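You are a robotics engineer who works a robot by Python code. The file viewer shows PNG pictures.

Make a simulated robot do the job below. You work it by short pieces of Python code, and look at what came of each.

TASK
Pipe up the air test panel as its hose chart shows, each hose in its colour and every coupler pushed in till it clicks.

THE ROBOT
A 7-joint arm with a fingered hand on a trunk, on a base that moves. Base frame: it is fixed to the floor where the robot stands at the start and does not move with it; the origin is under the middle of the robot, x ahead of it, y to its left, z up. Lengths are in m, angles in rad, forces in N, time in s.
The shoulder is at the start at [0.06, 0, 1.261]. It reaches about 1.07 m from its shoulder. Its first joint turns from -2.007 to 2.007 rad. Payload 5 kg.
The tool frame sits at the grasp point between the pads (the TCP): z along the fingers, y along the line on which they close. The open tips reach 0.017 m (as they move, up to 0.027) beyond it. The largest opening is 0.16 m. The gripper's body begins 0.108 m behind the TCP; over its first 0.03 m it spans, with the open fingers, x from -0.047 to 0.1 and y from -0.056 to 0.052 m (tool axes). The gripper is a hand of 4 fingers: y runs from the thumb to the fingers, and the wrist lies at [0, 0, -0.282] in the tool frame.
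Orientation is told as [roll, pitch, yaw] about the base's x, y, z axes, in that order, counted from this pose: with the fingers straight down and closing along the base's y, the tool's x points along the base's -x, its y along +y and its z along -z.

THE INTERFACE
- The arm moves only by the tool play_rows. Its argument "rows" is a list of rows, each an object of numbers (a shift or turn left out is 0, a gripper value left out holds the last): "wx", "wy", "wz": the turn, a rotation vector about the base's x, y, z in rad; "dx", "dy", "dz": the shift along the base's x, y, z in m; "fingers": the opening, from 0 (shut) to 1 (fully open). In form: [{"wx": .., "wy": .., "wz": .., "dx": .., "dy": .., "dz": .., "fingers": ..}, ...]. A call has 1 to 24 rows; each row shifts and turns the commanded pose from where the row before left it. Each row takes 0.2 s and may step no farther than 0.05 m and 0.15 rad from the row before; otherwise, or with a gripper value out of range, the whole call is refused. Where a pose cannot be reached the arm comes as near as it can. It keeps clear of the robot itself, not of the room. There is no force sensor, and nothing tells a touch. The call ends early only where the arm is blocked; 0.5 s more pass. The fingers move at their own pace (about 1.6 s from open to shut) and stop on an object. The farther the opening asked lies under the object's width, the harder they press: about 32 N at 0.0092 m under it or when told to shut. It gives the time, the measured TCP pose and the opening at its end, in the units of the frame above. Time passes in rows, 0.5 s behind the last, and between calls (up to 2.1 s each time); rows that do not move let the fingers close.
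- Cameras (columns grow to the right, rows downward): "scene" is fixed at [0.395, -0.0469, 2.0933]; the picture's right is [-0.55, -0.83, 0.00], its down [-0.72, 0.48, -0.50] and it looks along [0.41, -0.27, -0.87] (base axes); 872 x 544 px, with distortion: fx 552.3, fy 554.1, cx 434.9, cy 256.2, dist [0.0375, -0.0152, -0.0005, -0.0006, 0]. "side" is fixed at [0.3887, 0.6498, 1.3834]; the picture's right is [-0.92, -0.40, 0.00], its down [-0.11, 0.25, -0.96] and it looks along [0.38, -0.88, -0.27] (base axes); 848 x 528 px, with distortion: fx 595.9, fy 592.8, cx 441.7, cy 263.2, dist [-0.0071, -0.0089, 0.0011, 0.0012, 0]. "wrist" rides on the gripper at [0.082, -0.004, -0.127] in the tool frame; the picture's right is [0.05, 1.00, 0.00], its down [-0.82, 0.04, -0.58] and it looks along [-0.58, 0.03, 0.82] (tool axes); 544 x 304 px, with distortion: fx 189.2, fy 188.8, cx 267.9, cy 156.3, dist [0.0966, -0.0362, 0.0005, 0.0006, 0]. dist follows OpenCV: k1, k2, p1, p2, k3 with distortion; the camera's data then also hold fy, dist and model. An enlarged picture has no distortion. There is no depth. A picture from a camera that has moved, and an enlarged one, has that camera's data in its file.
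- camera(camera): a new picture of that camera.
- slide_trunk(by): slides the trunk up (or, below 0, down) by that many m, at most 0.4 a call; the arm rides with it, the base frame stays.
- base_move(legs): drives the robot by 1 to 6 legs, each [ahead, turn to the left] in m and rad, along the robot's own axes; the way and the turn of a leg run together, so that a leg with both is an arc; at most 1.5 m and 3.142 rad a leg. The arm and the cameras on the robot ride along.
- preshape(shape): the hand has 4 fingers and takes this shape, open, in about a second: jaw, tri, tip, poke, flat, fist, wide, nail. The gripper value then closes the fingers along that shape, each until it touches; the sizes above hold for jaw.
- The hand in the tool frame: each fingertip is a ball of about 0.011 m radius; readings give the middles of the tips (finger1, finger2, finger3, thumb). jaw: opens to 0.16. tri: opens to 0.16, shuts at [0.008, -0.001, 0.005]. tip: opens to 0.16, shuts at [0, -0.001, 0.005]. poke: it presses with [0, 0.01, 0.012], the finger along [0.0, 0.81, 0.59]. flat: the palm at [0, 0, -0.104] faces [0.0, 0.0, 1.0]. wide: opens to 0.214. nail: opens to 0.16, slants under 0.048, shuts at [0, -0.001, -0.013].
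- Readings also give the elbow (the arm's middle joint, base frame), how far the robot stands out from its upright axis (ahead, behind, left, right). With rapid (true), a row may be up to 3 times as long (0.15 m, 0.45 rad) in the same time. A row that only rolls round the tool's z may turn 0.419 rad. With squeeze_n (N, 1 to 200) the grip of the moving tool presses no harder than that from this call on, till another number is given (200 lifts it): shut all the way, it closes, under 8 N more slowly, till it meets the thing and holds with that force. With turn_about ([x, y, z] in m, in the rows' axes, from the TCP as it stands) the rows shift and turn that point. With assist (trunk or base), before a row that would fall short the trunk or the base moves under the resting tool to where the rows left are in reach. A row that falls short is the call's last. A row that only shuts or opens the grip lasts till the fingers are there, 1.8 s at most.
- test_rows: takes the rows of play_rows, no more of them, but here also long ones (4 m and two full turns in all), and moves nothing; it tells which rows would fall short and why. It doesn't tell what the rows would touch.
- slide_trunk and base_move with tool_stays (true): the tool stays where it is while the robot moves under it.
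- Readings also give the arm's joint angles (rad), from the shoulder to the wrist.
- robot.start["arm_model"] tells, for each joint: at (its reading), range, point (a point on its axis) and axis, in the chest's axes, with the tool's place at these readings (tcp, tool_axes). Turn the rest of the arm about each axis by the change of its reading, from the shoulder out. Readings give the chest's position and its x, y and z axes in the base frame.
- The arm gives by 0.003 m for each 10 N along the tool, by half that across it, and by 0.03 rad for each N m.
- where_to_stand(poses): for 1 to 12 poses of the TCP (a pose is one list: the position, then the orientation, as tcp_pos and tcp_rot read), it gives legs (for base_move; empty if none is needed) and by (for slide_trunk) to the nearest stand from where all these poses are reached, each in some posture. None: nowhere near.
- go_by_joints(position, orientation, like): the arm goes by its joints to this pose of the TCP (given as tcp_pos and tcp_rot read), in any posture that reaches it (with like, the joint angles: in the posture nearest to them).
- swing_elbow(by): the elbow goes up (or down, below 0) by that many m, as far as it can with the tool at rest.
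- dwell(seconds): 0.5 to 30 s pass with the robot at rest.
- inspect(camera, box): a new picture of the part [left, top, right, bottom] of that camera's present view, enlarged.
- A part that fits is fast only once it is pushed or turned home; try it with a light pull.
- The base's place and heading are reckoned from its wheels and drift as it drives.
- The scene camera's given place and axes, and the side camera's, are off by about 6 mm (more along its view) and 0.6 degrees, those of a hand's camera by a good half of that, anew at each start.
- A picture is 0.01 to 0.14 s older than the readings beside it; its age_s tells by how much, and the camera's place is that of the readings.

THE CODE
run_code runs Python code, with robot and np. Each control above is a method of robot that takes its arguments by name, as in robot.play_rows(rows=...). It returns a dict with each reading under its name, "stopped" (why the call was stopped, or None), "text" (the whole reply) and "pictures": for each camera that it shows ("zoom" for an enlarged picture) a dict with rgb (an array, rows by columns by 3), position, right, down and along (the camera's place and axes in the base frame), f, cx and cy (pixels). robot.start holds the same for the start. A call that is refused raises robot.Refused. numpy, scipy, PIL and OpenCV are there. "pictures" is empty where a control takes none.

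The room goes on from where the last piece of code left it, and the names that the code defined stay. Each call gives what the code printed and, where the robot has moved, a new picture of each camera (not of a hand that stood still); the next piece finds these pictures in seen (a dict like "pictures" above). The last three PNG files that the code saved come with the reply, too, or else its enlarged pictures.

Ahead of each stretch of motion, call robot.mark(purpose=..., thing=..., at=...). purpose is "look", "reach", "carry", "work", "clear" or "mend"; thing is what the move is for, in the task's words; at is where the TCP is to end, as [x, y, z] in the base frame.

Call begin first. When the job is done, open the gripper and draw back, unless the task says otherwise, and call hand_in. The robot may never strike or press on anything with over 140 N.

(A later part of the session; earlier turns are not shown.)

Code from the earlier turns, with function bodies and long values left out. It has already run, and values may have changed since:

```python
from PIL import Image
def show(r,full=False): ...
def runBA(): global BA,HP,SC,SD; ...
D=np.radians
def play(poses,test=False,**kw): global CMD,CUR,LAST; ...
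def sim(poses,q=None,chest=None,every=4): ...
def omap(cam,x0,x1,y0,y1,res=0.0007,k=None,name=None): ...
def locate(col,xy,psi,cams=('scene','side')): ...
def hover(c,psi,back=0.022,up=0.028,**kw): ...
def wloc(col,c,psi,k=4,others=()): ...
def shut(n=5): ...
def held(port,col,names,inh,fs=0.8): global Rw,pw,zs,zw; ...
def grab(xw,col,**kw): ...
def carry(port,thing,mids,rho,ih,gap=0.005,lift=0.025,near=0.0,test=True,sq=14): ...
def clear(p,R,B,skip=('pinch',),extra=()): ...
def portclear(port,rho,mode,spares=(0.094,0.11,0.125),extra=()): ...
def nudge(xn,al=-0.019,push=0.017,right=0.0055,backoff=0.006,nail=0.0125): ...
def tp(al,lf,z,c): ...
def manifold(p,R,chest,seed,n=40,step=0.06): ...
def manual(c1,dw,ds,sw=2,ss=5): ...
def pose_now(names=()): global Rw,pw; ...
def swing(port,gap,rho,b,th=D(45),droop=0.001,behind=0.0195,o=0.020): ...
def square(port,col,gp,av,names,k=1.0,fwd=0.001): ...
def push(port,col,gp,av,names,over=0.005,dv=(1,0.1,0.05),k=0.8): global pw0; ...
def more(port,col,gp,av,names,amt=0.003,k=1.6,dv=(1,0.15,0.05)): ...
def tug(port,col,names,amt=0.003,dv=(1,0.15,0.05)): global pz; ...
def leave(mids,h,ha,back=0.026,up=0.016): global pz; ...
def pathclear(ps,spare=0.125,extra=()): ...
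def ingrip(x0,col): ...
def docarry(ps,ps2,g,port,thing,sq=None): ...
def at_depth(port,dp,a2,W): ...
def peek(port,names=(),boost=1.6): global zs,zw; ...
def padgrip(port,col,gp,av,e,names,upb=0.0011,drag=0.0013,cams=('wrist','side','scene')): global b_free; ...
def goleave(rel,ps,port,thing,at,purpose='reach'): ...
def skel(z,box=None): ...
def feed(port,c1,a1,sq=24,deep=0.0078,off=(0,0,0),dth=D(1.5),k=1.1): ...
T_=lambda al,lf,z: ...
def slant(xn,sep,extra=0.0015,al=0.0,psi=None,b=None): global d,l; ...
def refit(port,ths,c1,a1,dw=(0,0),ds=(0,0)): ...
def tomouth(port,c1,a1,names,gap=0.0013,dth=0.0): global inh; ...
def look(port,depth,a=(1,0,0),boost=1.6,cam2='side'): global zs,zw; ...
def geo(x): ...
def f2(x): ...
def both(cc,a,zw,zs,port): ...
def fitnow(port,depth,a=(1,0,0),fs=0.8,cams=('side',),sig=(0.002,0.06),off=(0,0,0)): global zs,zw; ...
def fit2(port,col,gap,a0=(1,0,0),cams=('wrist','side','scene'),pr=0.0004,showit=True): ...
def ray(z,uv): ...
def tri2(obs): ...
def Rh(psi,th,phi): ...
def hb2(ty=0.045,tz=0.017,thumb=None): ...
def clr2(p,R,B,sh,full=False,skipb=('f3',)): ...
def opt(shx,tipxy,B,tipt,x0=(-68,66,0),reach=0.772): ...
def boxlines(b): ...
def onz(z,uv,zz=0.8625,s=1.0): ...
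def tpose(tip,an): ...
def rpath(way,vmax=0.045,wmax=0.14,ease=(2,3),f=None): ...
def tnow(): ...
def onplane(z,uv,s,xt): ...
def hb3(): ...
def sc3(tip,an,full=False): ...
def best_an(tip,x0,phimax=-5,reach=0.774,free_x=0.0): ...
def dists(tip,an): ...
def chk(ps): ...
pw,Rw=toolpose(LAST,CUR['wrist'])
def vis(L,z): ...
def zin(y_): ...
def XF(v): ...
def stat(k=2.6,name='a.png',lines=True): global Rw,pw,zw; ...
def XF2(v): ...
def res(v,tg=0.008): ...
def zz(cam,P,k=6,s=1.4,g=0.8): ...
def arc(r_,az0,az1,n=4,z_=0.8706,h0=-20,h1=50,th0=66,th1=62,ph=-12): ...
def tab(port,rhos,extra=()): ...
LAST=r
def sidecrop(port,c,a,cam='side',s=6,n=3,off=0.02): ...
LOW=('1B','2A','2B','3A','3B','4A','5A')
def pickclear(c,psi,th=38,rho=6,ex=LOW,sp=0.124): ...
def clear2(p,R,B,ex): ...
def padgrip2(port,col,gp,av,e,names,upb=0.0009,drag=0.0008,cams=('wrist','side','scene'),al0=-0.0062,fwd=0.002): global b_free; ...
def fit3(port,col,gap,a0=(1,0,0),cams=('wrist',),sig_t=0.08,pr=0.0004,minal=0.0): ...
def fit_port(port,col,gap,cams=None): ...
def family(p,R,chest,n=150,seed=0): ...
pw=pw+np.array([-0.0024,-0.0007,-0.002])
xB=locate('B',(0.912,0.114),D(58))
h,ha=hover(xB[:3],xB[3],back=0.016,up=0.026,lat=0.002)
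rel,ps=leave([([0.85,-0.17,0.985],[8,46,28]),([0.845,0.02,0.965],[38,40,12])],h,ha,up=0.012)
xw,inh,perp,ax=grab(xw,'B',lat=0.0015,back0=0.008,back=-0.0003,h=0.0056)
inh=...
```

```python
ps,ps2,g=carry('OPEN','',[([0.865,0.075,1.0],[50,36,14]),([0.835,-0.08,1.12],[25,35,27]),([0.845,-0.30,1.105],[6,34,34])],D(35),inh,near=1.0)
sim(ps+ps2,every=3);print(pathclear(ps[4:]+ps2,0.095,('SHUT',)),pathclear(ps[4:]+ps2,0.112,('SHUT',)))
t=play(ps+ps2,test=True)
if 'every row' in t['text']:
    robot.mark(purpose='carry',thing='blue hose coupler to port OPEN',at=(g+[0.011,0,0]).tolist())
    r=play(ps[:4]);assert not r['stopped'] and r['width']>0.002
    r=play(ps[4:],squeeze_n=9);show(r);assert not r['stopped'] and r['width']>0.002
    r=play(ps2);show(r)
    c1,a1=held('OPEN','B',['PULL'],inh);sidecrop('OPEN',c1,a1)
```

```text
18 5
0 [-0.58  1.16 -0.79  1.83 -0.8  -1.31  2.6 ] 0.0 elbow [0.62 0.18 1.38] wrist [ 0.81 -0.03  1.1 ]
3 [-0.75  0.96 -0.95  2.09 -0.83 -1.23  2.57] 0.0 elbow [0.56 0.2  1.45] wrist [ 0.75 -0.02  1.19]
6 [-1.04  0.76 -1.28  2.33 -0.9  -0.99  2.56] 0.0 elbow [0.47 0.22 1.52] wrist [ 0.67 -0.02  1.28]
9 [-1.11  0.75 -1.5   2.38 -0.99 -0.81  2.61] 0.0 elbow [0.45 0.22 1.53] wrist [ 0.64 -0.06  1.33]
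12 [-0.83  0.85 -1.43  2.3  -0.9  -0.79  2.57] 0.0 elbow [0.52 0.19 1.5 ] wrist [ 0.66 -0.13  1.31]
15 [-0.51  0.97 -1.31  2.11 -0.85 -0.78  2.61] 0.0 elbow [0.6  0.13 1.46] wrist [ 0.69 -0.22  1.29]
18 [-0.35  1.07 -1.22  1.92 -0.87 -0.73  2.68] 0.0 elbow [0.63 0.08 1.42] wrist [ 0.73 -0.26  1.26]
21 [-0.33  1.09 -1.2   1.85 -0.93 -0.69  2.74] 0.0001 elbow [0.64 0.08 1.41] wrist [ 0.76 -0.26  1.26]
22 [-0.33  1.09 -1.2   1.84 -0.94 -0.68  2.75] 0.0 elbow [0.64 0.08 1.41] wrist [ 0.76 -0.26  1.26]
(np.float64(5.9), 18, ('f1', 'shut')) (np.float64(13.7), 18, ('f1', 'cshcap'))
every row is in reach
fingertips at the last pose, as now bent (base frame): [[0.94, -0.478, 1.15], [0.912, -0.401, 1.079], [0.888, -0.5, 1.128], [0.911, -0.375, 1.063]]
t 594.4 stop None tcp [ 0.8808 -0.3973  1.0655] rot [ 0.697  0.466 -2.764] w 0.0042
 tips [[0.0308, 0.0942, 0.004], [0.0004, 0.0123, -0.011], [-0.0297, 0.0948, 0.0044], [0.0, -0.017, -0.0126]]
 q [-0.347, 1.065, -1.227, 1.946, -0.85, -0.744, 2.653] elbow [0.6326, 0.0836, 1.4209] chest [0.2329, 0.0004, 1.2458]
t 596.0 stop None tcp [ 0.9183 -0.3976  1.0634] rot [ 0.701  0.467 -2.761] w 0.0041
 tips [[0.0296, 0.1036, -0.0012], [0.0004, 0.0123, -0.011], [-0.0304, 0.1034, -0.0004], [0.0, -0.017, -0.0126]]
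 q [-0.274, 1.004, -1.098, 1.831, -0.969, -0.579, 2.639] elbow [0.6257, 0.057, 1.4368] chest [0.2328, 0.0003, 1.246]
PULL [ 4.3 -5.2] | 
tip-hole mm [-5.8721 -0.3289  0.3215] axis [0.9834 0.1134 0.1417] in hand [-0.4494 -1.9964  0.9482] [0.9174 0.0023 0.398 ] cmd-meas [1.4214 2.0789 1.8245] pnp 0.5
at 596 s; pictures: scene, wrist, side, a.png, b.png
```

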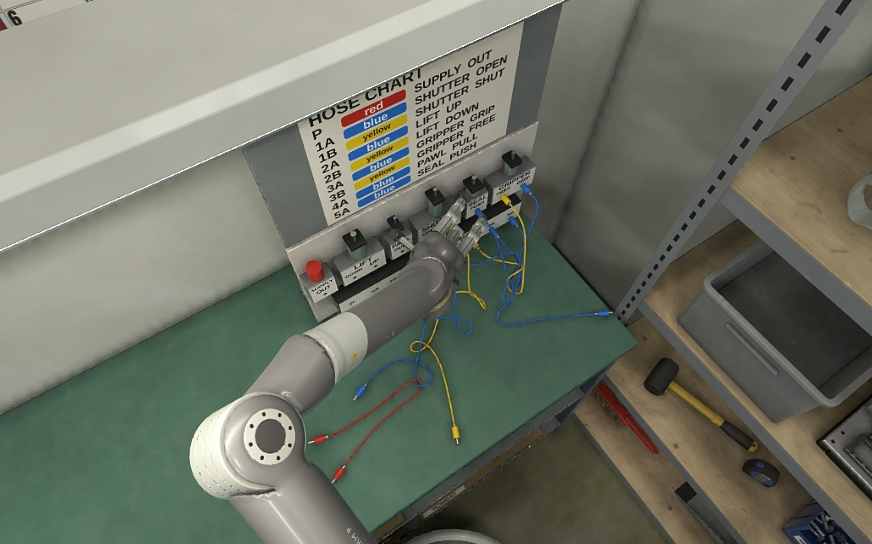

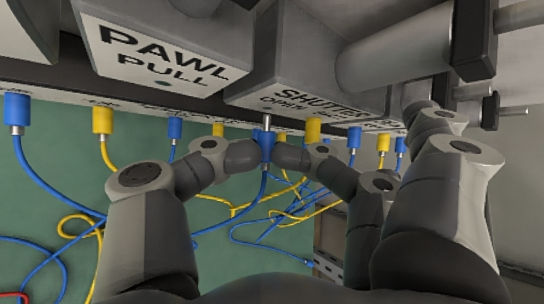

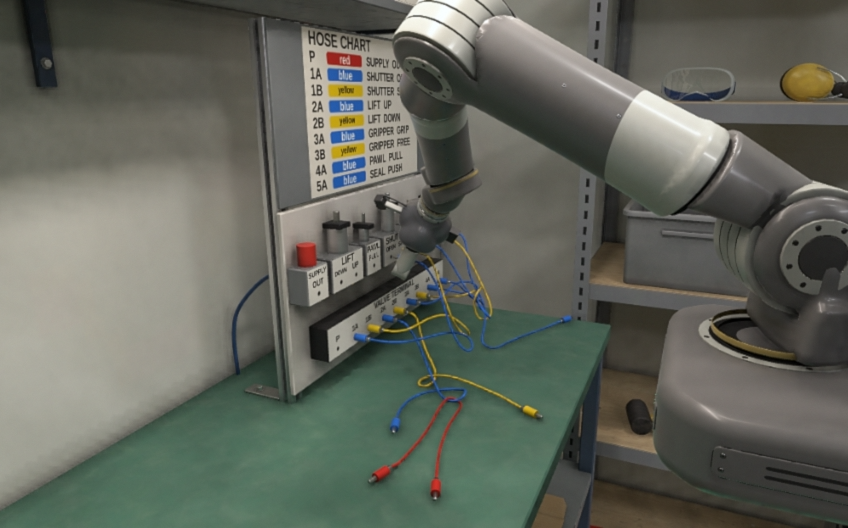

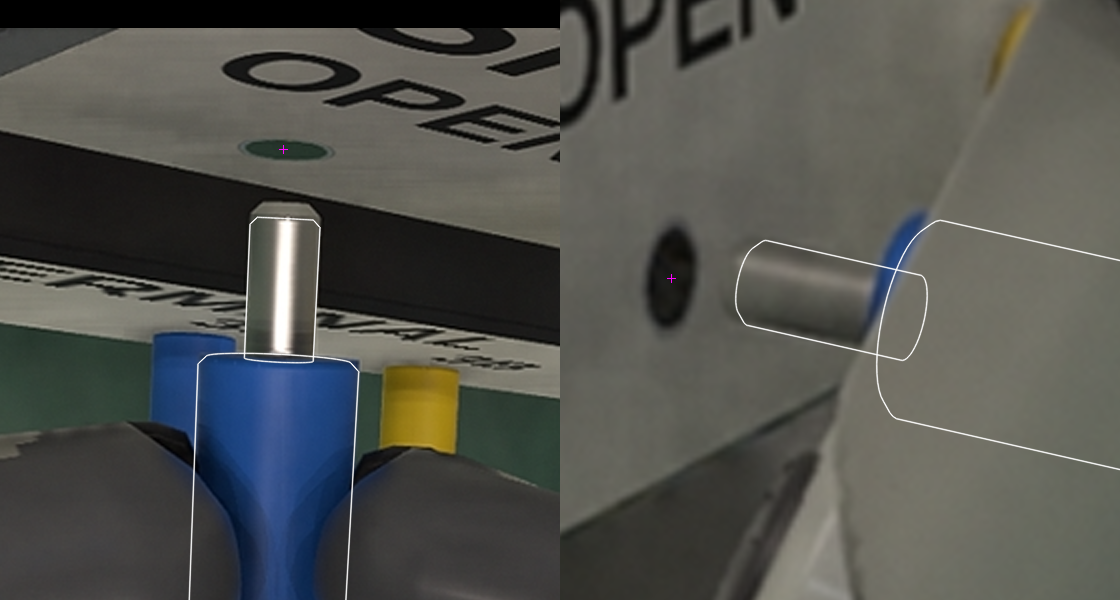

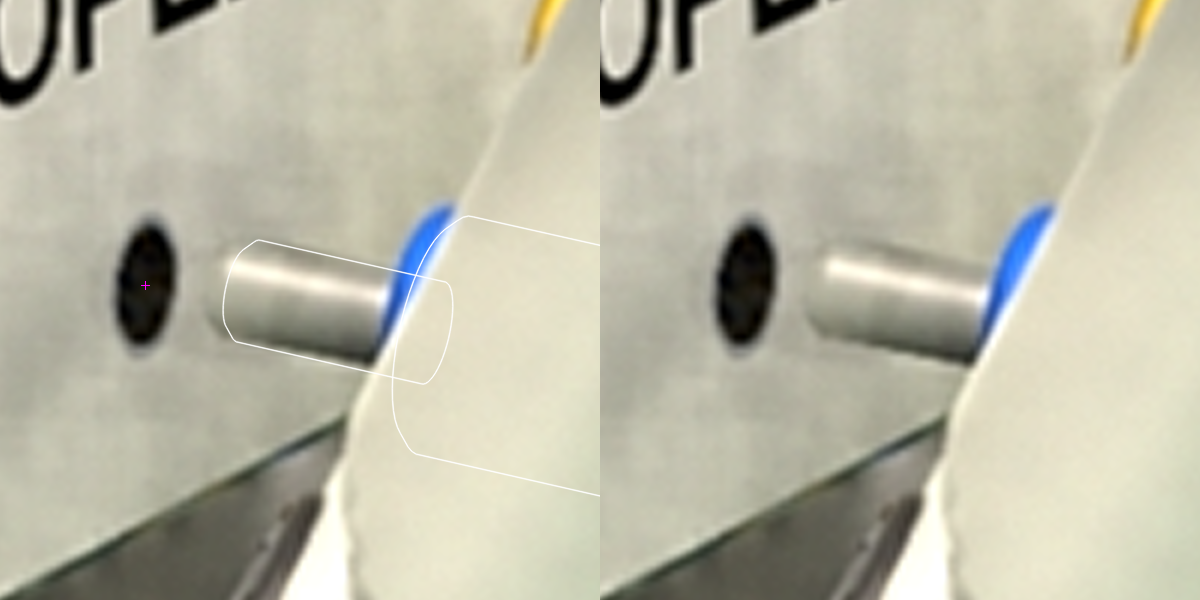

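```python
tip=manual(c1+a1*0.024,(-2,-3),(-6,-3));av=Rw@np.array([np.cos(D(26)),0.002,np.sin(D(26))]);av/=np.linalg.norm(av);c2=tip-av*0.024
print((tip-HP['OPEN'])*1000,av,Rw.T@(c2-pw)*1000)
c1,a1=tomouth('OPEN',c2,av,['PULL'],gap=0.0014,dth=D(-3.0));sidecrop('OPEN',c1,a1)
```

```text
shift mm [0.1737 0.4859 0.322 ] resid px [-0.2053 -0.3899  0.3537 -0.0724]
[-5.6984  0.1569  0.6434] [0.9905 0.0885 0.1057] [ 0.4456 -2.1981 -0.3718]
clear (np.float64(0.009403240691342516), 'f1', 'cshcap')
t 596.8 stop None tcp [ 0.9233 -0.3944  1.0642] rot [ 0.69   0.429 -2.798] w 0.0041
 tips [[0.0296, 0.1036, -0.0012], [0.0004, 0.0123, -0.011], [-0.0304, 0.1034, -0.0004], [0.0, -0.017, -0.0126]]
 q [-0.241, 0.942, -1.014, 1.792, -1.176, -0.44, 2.719] elbow [0.6164, 0.045, 1.4577] chest [0.2334, -0.0002, 1.2468]
[ 0.8393 30.5589 34.9971]
PULL [-7.5 -9.3] | 
cmd-meas [1.6763 0.647  0.5119]
tip-hole mm [-1.6396  1.2267  1.2536] axis [0.9962 0.0561 0.067 ]
at 597 s; pictures: scene, wrist, side, a.png, b.png
```

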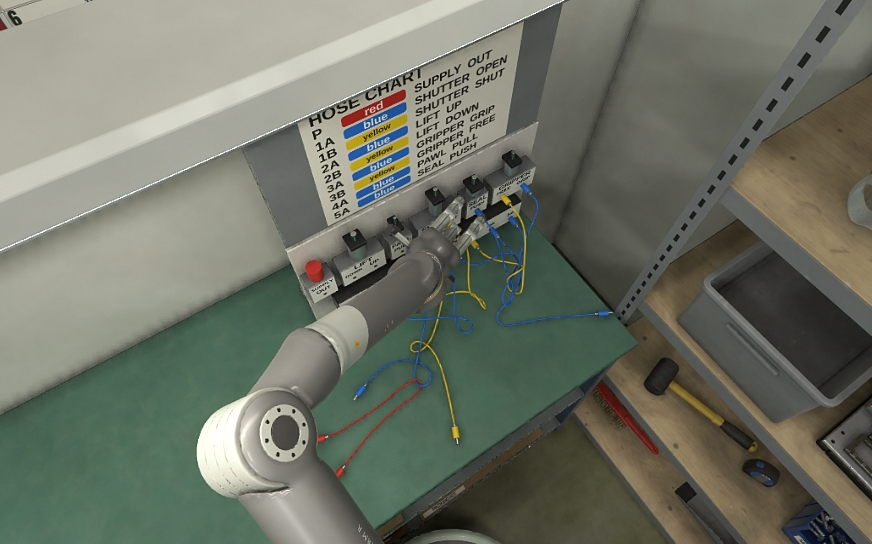

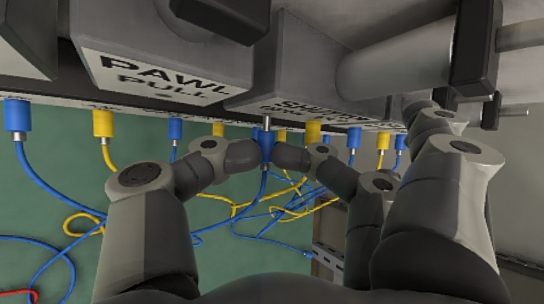

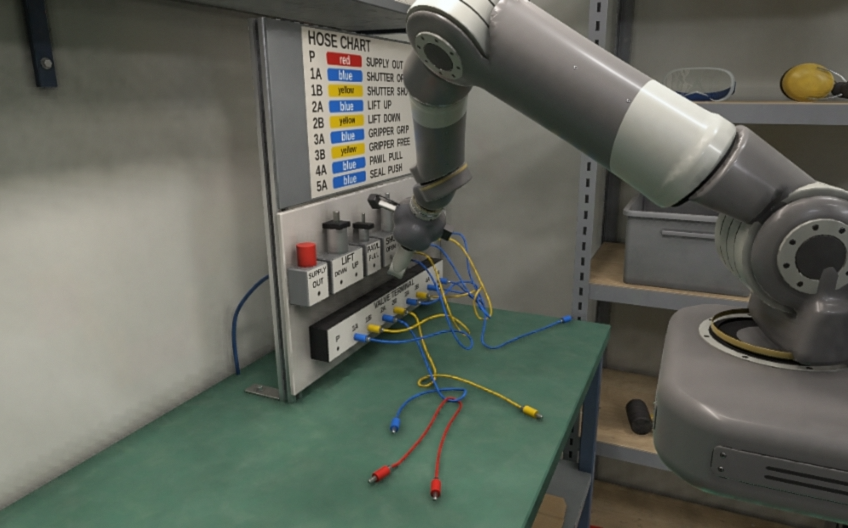

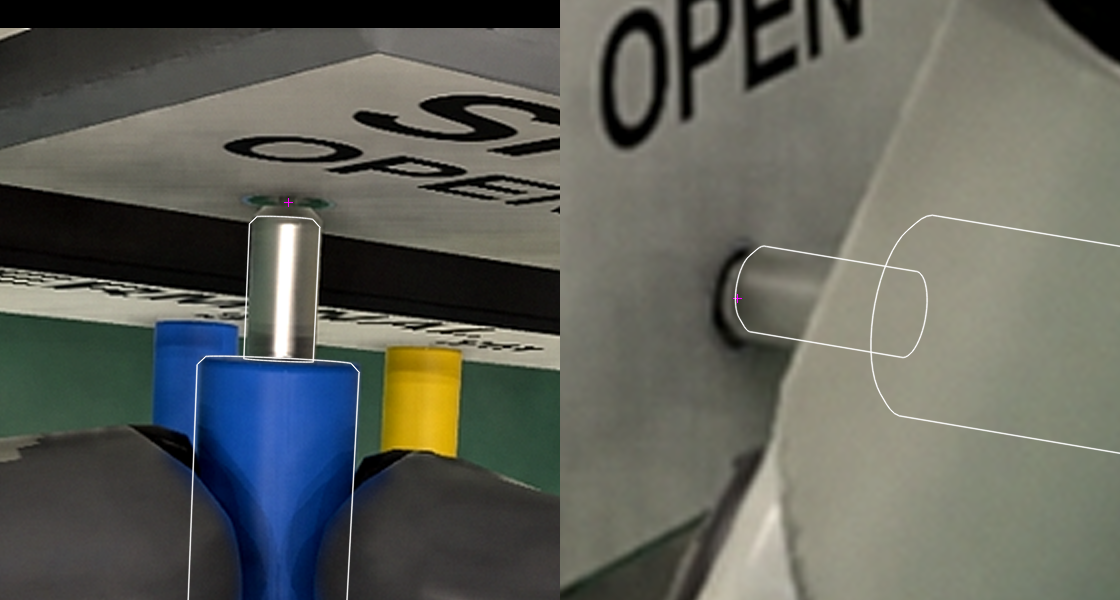

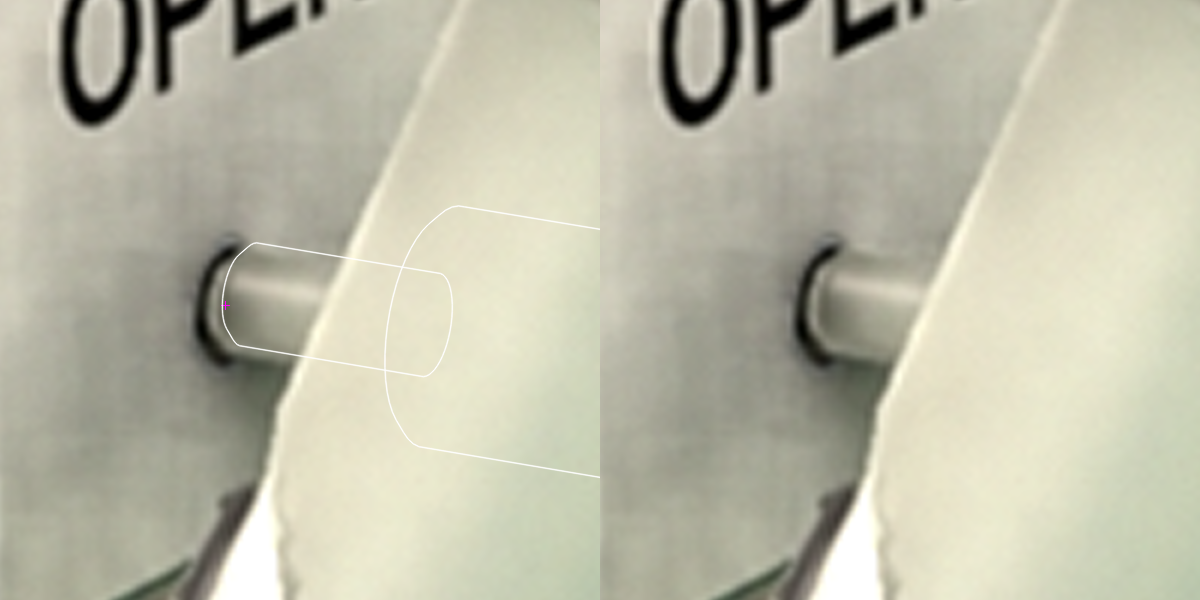

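```python
c2=manual(c1,(2,0),(-3,9));print((c2+a1*0.024-HP['OPEN'])*1000)
feed('OPEN',c2,a1,sq=22,deep=0.0068,dth=D(2.0),k=1.0)
pose_now(['PULL']);c=pw+Rw@inh[0];print((c+(c2-c1)+a1*0.024-HP['OPEN'])*1000)
look('OPEN',0.005)
```

```text
shift mm [ 0.2537 -0.4368 -0.6804] resid px [-2.4139 -3.1365  2.8012 -1.3425]
[-1.3859  0.7898  0.5732]
t 599.3 stop None tcp [ 0.9304 -0.3948  1.0663] rot [ 0.698  0.458 -2.78 ] w 0.004
 tips [[0.0295, 0.0961, 0.0041], [0.0004, 0.0123, -0.011], [-0.03, 0.0956, 0.0039], [0.0, -0.017, -0.0126]]
 q [-0.234, 0.946, -1.011, 1.792, -1.08, -0.463, 2.644] elbow [0.6185, 0.0447, 1.4566] chest [0.2334, 0.0001, 1.2469]
PULL [  5.2 -10.8] | 
cmd-meas [2.7314 1.1421 0.3987]
[5.7283 1.0851 1.9655]
in hand [-0.5431 -2.6565  0.1171]
at 599 s; pictures: scene, wrist, side, a.png
```

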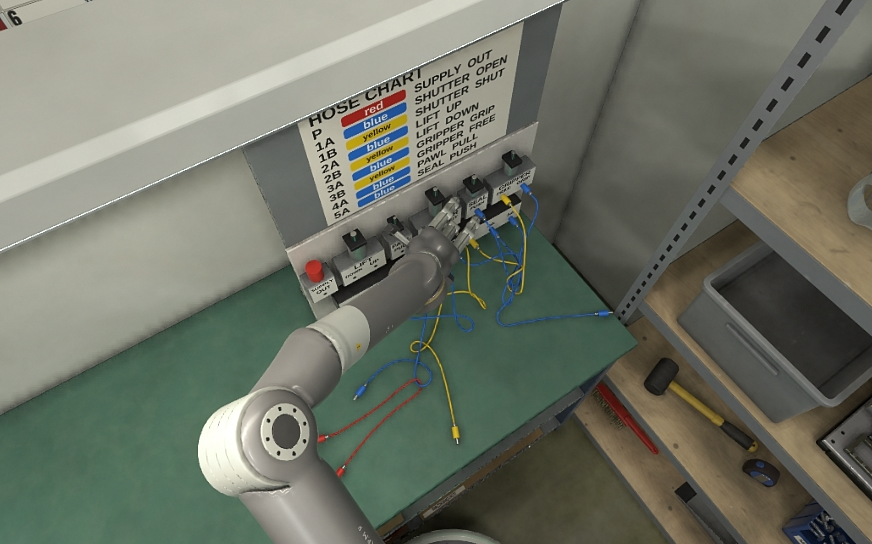

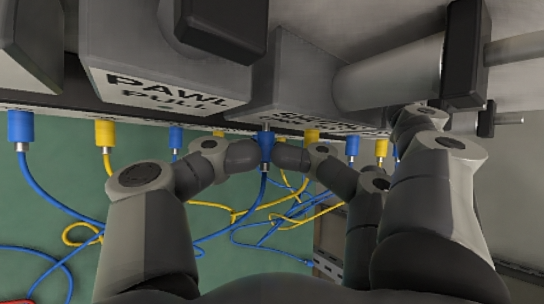

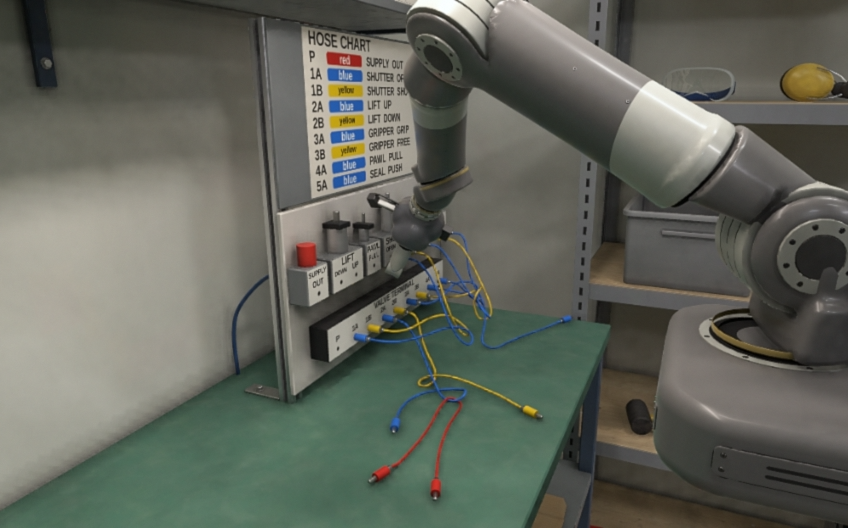

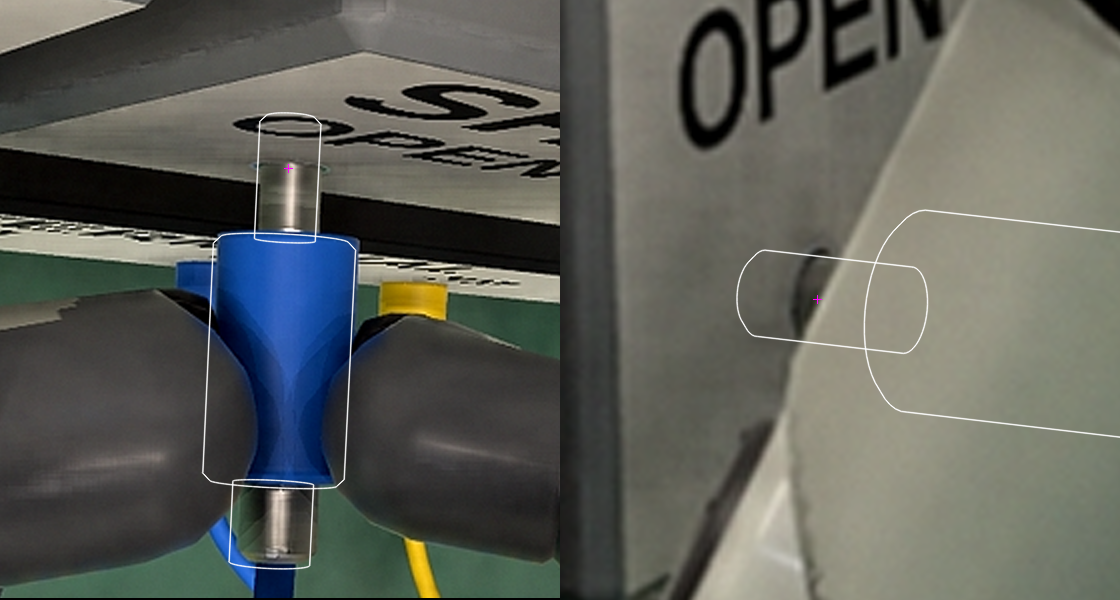

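```python
b=np.array([0.0008,0.0012,0.0008])
ps=swing('OPEN',0.0062,D(37),b,th=D(50),droop=0.0015,behind=0.0185)
print(len(ps),pathclear([(p-b,R,f) for p,R,f in ps],0.122,('SHUT',)))
r=play(ps);show(r)
FC=('wrist','side');pose_now(['PULL']);gp,av,e=fit_port('OPEN','B',0.0062)
```

```text
5 (np.float64(6.9), 0, ('f1', 'cshcap'))
t 601.6 stop None tcp [ 0.9348 -0.3995  1.0551] rot [ 0.864  0.658 -2.524] w 0.0201
 tips [[0.0295, 0.1211, -0.0123], [-0.0001, 0.0211, -0.0109], [-0.0297, 0.124, -0.0136], [-0.0003, -0.0231, -0.014]]
 q [-0.175, 1.051, -1.016, 1.902, -0.337, -0.932, 2.217] elbow [0.6391, 0.0313, 1.4213] chest [0.2337, -0.0003, 1.2469]
PULL [ 6.  -8.5] | 
cmd-meas [0.4455 1.7908 2.5307]
gap 6.1 yaw 0.4 pitch 3.4 inplane 3.0| pinch-axis up -2.4 y -0.5 along -5.6| pinch-hole [-23.5697  -1.2522  -3.8179] nuis [-0.1034  0.0622 -0.0582 -0.0218] [423, 142]
at 602 s; pictures: scene, wrist, side, a.png
```

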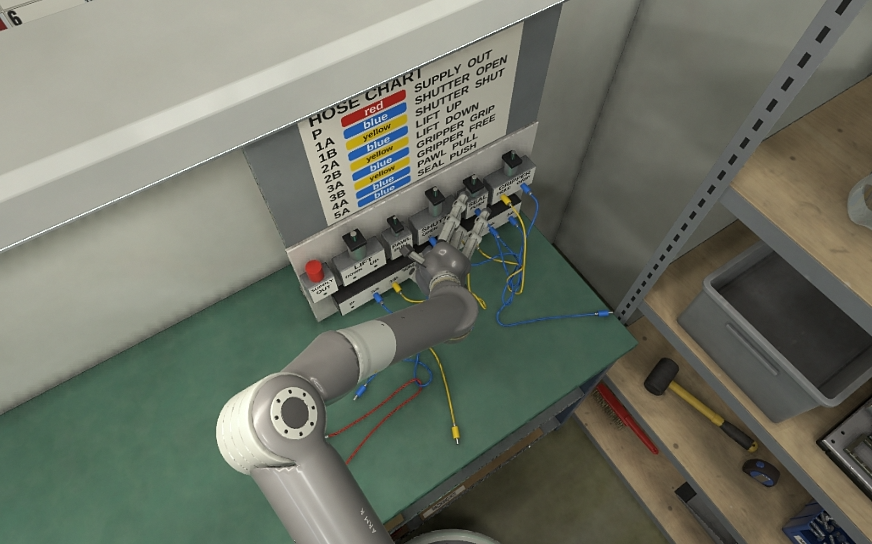

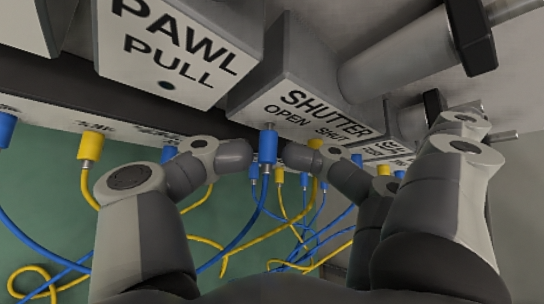

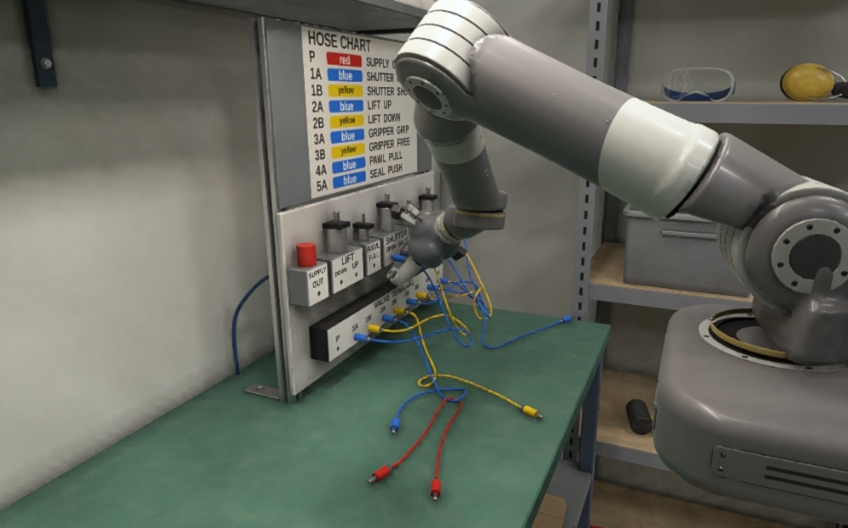

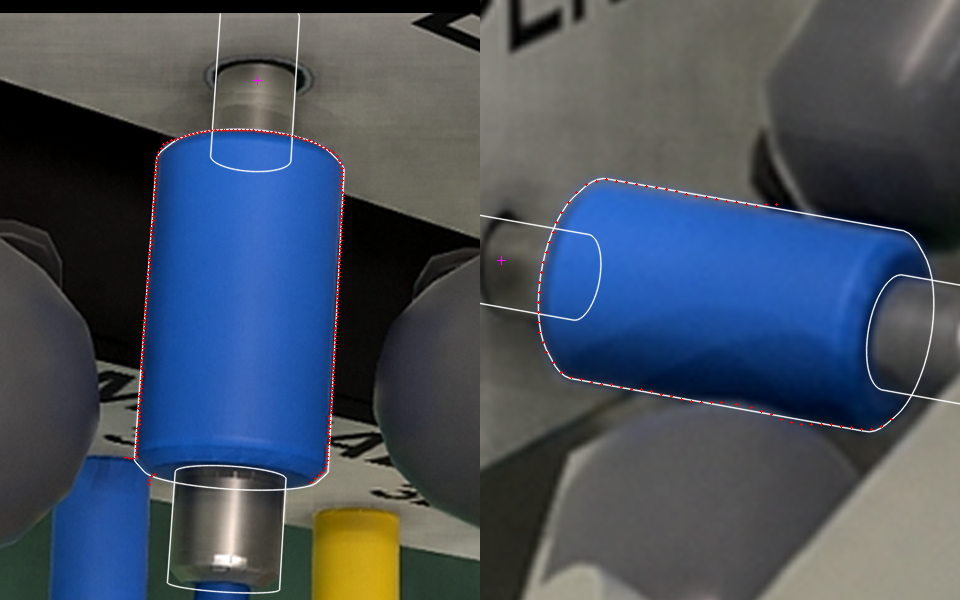

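```python
gp,av,e=padgrip2('OPEN','B',gp,av,e,['PULL'],upb=0.0002,drag=0.0005)
Image.open('a.png').save('b.png')
u=np.cross(Rw[:,1],[1,0,0])
if np.linalg.norm(av[1:])<D(3.5) and abs(e@u)<0.0018:
    gp,av,e=push('OPEN','B',gp,av,['PULL'],over=0.008,dv=(1,0.08,0.02),k=0.6)
```

```text
t 603.3 stop None tcp [ 0.9343 -0.3988  1.0597] rot [ 0.861  0.659 -2.526] w 0.0083
 tips [[0.0296, 0.1085, -0.0016], [0.0001, 0.0124, -0.0113], [-0.0299, 0.1086, -0.0028], [0.0, -0.0167, -0.0161]]
 q [-0.187, 1.054, -1.033, 1.904, -0.347, -0.934, 2.239] elbow [0.6403, 0.0314, 1.4203] chest [0.2336, 0.0001, 1.2472]
PULL [  0.2 -13.9] | 
cmd-meas [2.7937 1.7811 1.0785]
gap 6.3 yaw 1.5 pitch 0.2 inplane 1.0| pinch-axis up 2.4 y -0.8 along -6.9| pinch-hole [-25.2762   1.3433   1.3693] nuis [ 0.231   0.0839 -0.1339 -0.1178] [200, 68]
at 603 s; pictures: scene, wrist, side, a.png, b.png
```

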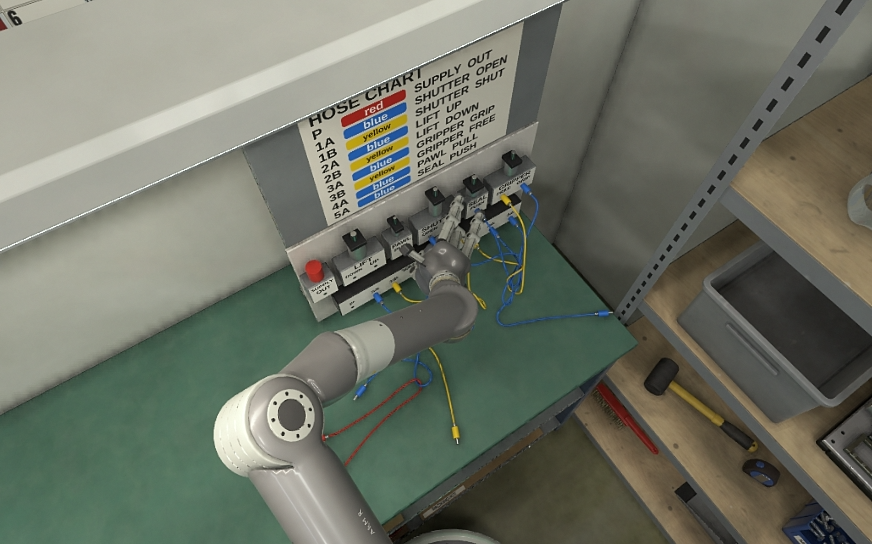

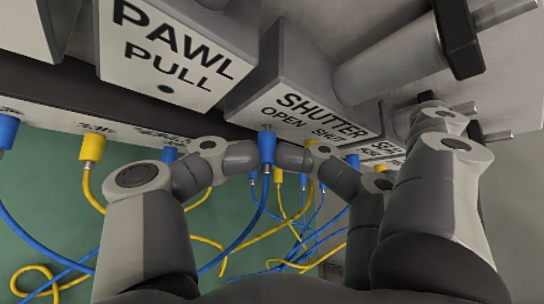

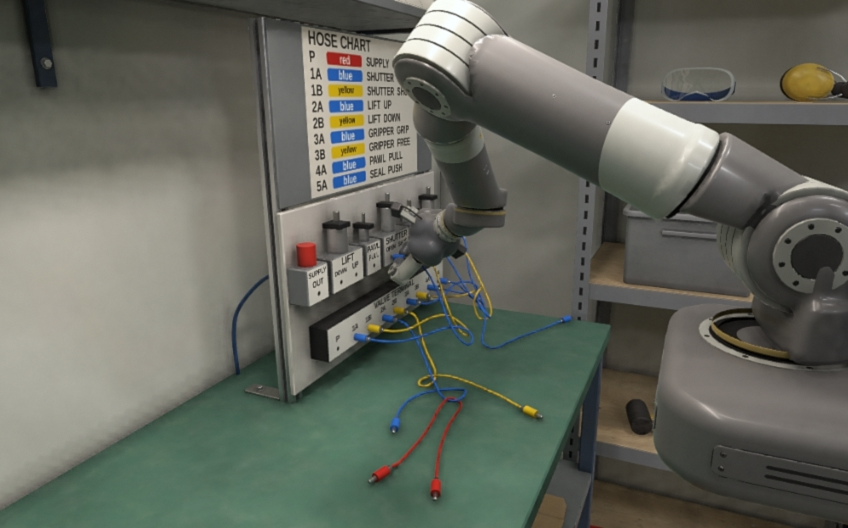

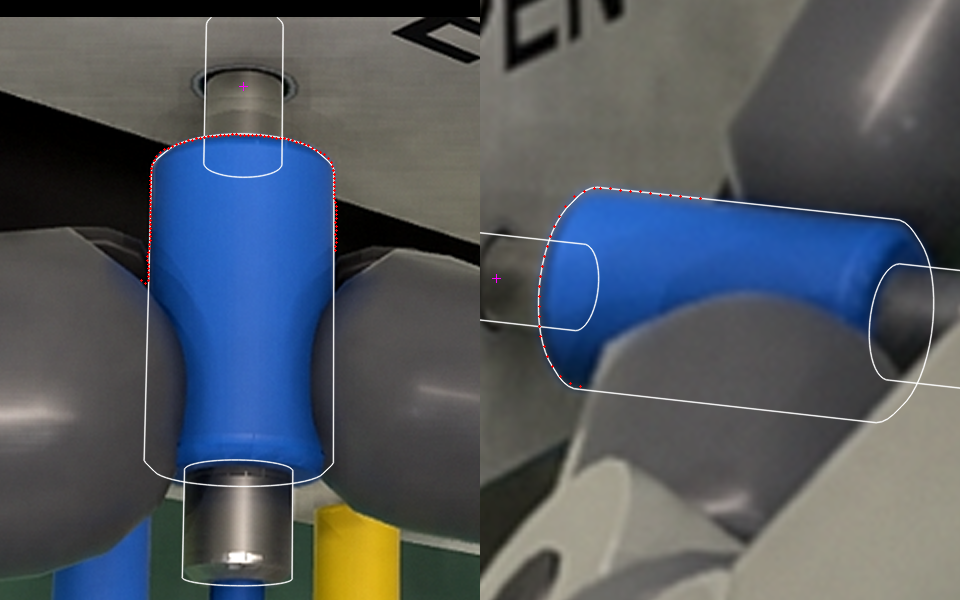

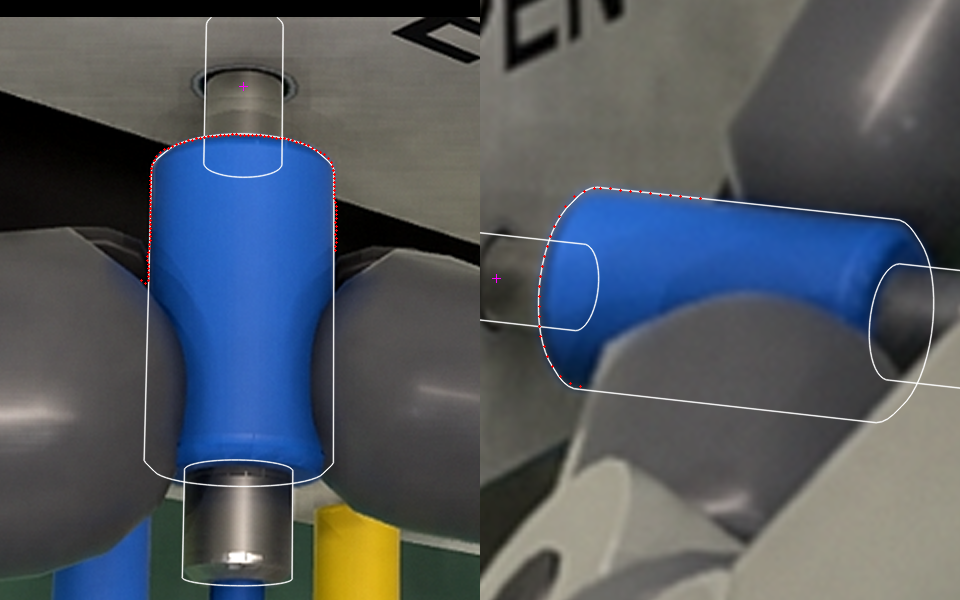

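```python
gp,av,e=push('OPEN','B',gp,av,['PULL'],over=0.008,dv=(1,0.08,0.03),k=0.6)
```

```text
t 604.7 stop None tcp [ 0.9425 -0.398   1.0591] rot [ 0.862  0.659 -2.528] w 0.0087
 tips [[0.03, 0.095, 0.0035], [0.0002, 0.0132, -0.0132], [-0.0305, 0.0955, 0.0039], [0.0, -0.0167, -0.0161]]
 q [-0.185, 1.059, -1.025, 1.881, -0.354, -0.909, 2.241] elbow [0.6391, 0.0285, 1.423] chest [0.2321, 0.0009, 1.2474]
PULL [ 6.2 -9.8] | 
cmd-meas [8.1399 3.4254 2.0209]
hand moved [ 7.9795 -0.1519 -0.4886]
gap -0.6 yaw 0.8 pitch -0.8 inplane -0.1| pinch-axis up 2.0 y -0.5 along -6.5| pinch-hole [-17.9694   1.3102   1.6257] nuis [ 0.2936  0.0709 -0.0453 -0.1147] [201, 66]
at 605 s; pictures: scene, wrist, side, a.png
```

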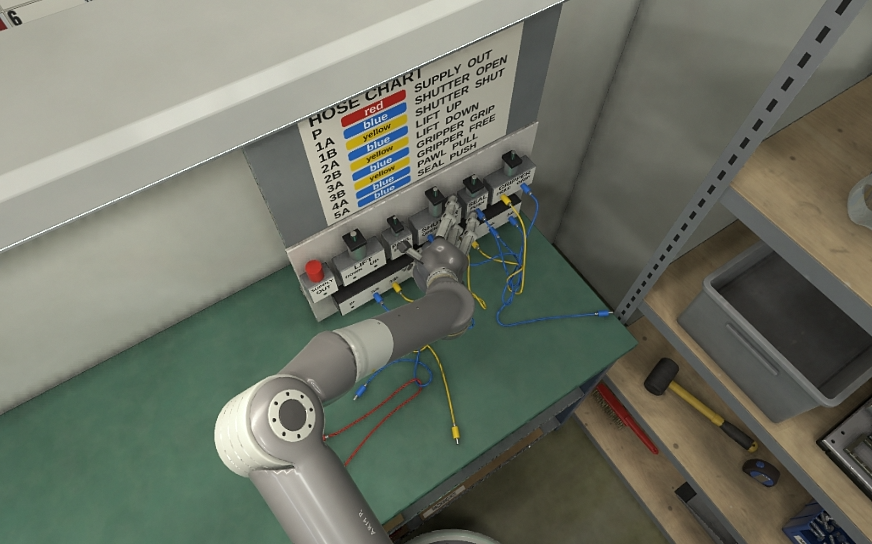

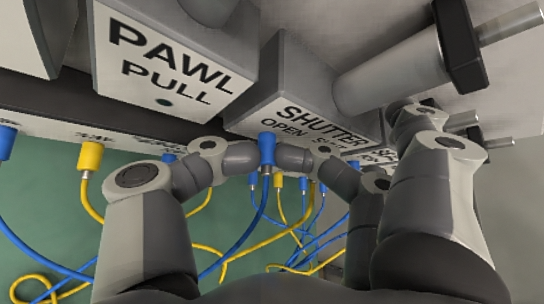

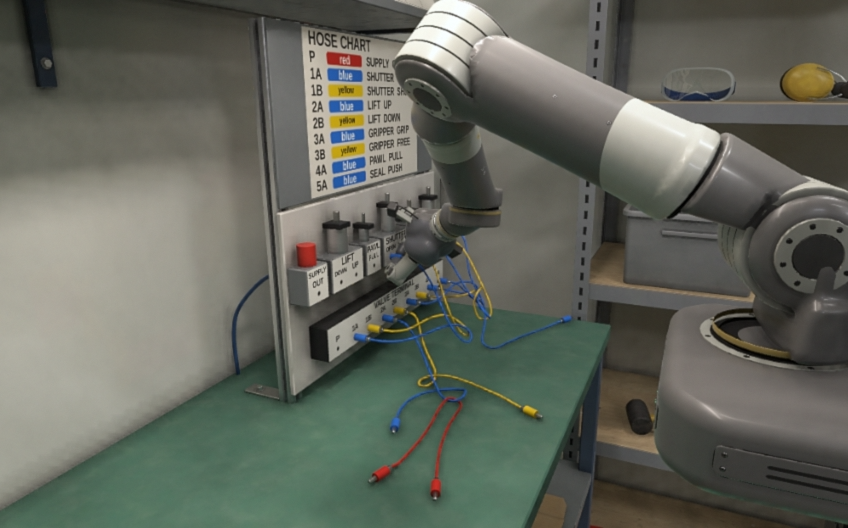

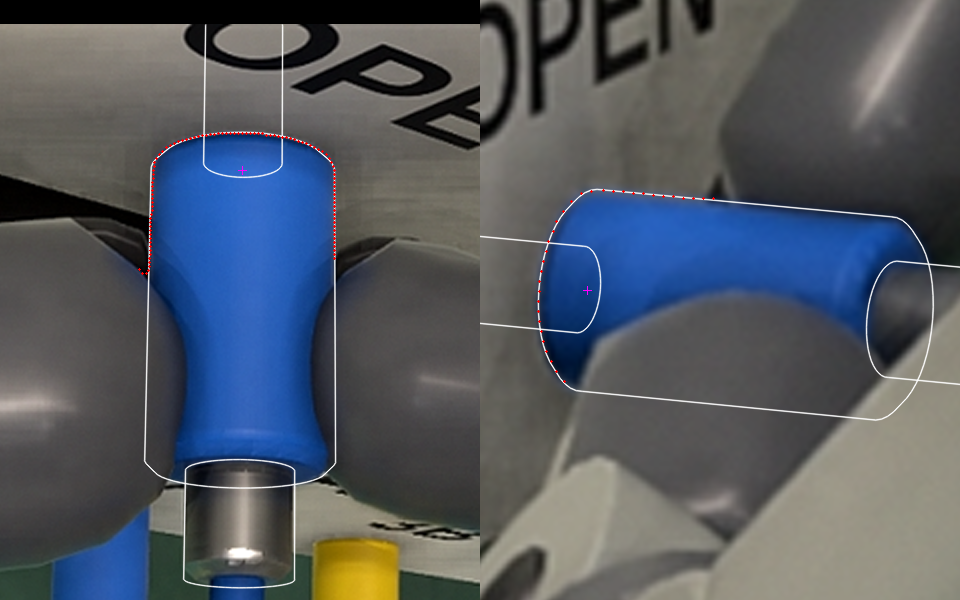

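```python
gp,av,e=tug('OPEN','B',['PULL'],dv=(1,0.1,0.05))
Image.open('a.png').save('c.png')
xR=locate('R',(0.752,0.014),D(75),cams=('side',));Image.fromarray(omap('side',0.55,1.0,-0.45,0.12,0.0006)).save('b.png')
tab('P',(32,33,34,35,36,37,38),('1A',))
```

```text
t 605.6 stop None tcp [ 0.9412 -0.3971  1.0604] rot [ 0.866  0.66  -2.52 ] w 0.0073
 tips [[0.0295, 0.0953, 0.0046], [0.0, 0.0127, -0.0117], [-0.03, 0.0951, 0.0057], [0.0004, -0.0162, -0.0146]]
 q [-0.178, 1.052, -1.021, 1.89, -0.347, -0.923, 2.229] elbow [0.6394, 0.0291, 1.4215] chest [0.2343, -0.0012, 1.2466]
PULL [  0.4 -15.4] | 
cmd-meas [-2.9024  0.0444  0.3192]
gap -0.5 yaw 1.1 pitch -0.2 inplane 0.5| pinch-axis up 2.1 y -0.6 along -6.6| pinch-hole [-18.0902   1.3624   1.4036] nuis [ 0.3273  0.0428 -0.0275 -0.0884] [198, 70]
coupler [0.7515 0.0162 0.8674] 74.423717013963 0.00010178870552470796 [252]
nail stage (TCP 19 mm out): th 26,32,38 x spare .097,.11,.125
32 [[-2, -2, -2], [4, 7, 0], [6, 9, 3]]
33 [[0, 0, -3], [5, 6, -1], [8, 8, 2]]
34 [[3, 2, -4], [7, 5, -2], [9, 7, 1]]
35 [[5, 2, -5], [8, 5, -3], [10, 6, -1]]
36 [[5, 1, -6], [9, 4, -3], [11, 5, -2]]
37 [[5, 1, -7], [8, 3, -4], [11, 4, -3]]
38 [[4, 0, -8], [8, 2, -5], [11, 3, -4]]
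pad stage: th 45,52,60,68
32 [[1, 13, 5], [4, 14, 6], [8, 14, 6], [3, 11, 6]]
33 [[2, 12, 4], [6, 12, 5], [8, 13, 4], [3, 11, 5]]
34 [[4, 11, 2], [7, 11, 3], [8, 11, 3], [3, 11, 3]]
35 [[5, 10, 1], [8, 10, 2], [8, 10, 1], [3, 10, 2]]
36 [[6, 9, 0], [10, 9, 0], [8, 9, 0], [3, 9, 1]]
37 [[8, 8, -1], [11, 8, -1], [8, 8, -1], [3, 8, 0]]
38 [[9, 7, -2], [12, 7, -2], [8, 7, -3], [3, 6, -1]]
at 606 s; pictures: scene, wrist, side, c.png, a.png, b.png
```

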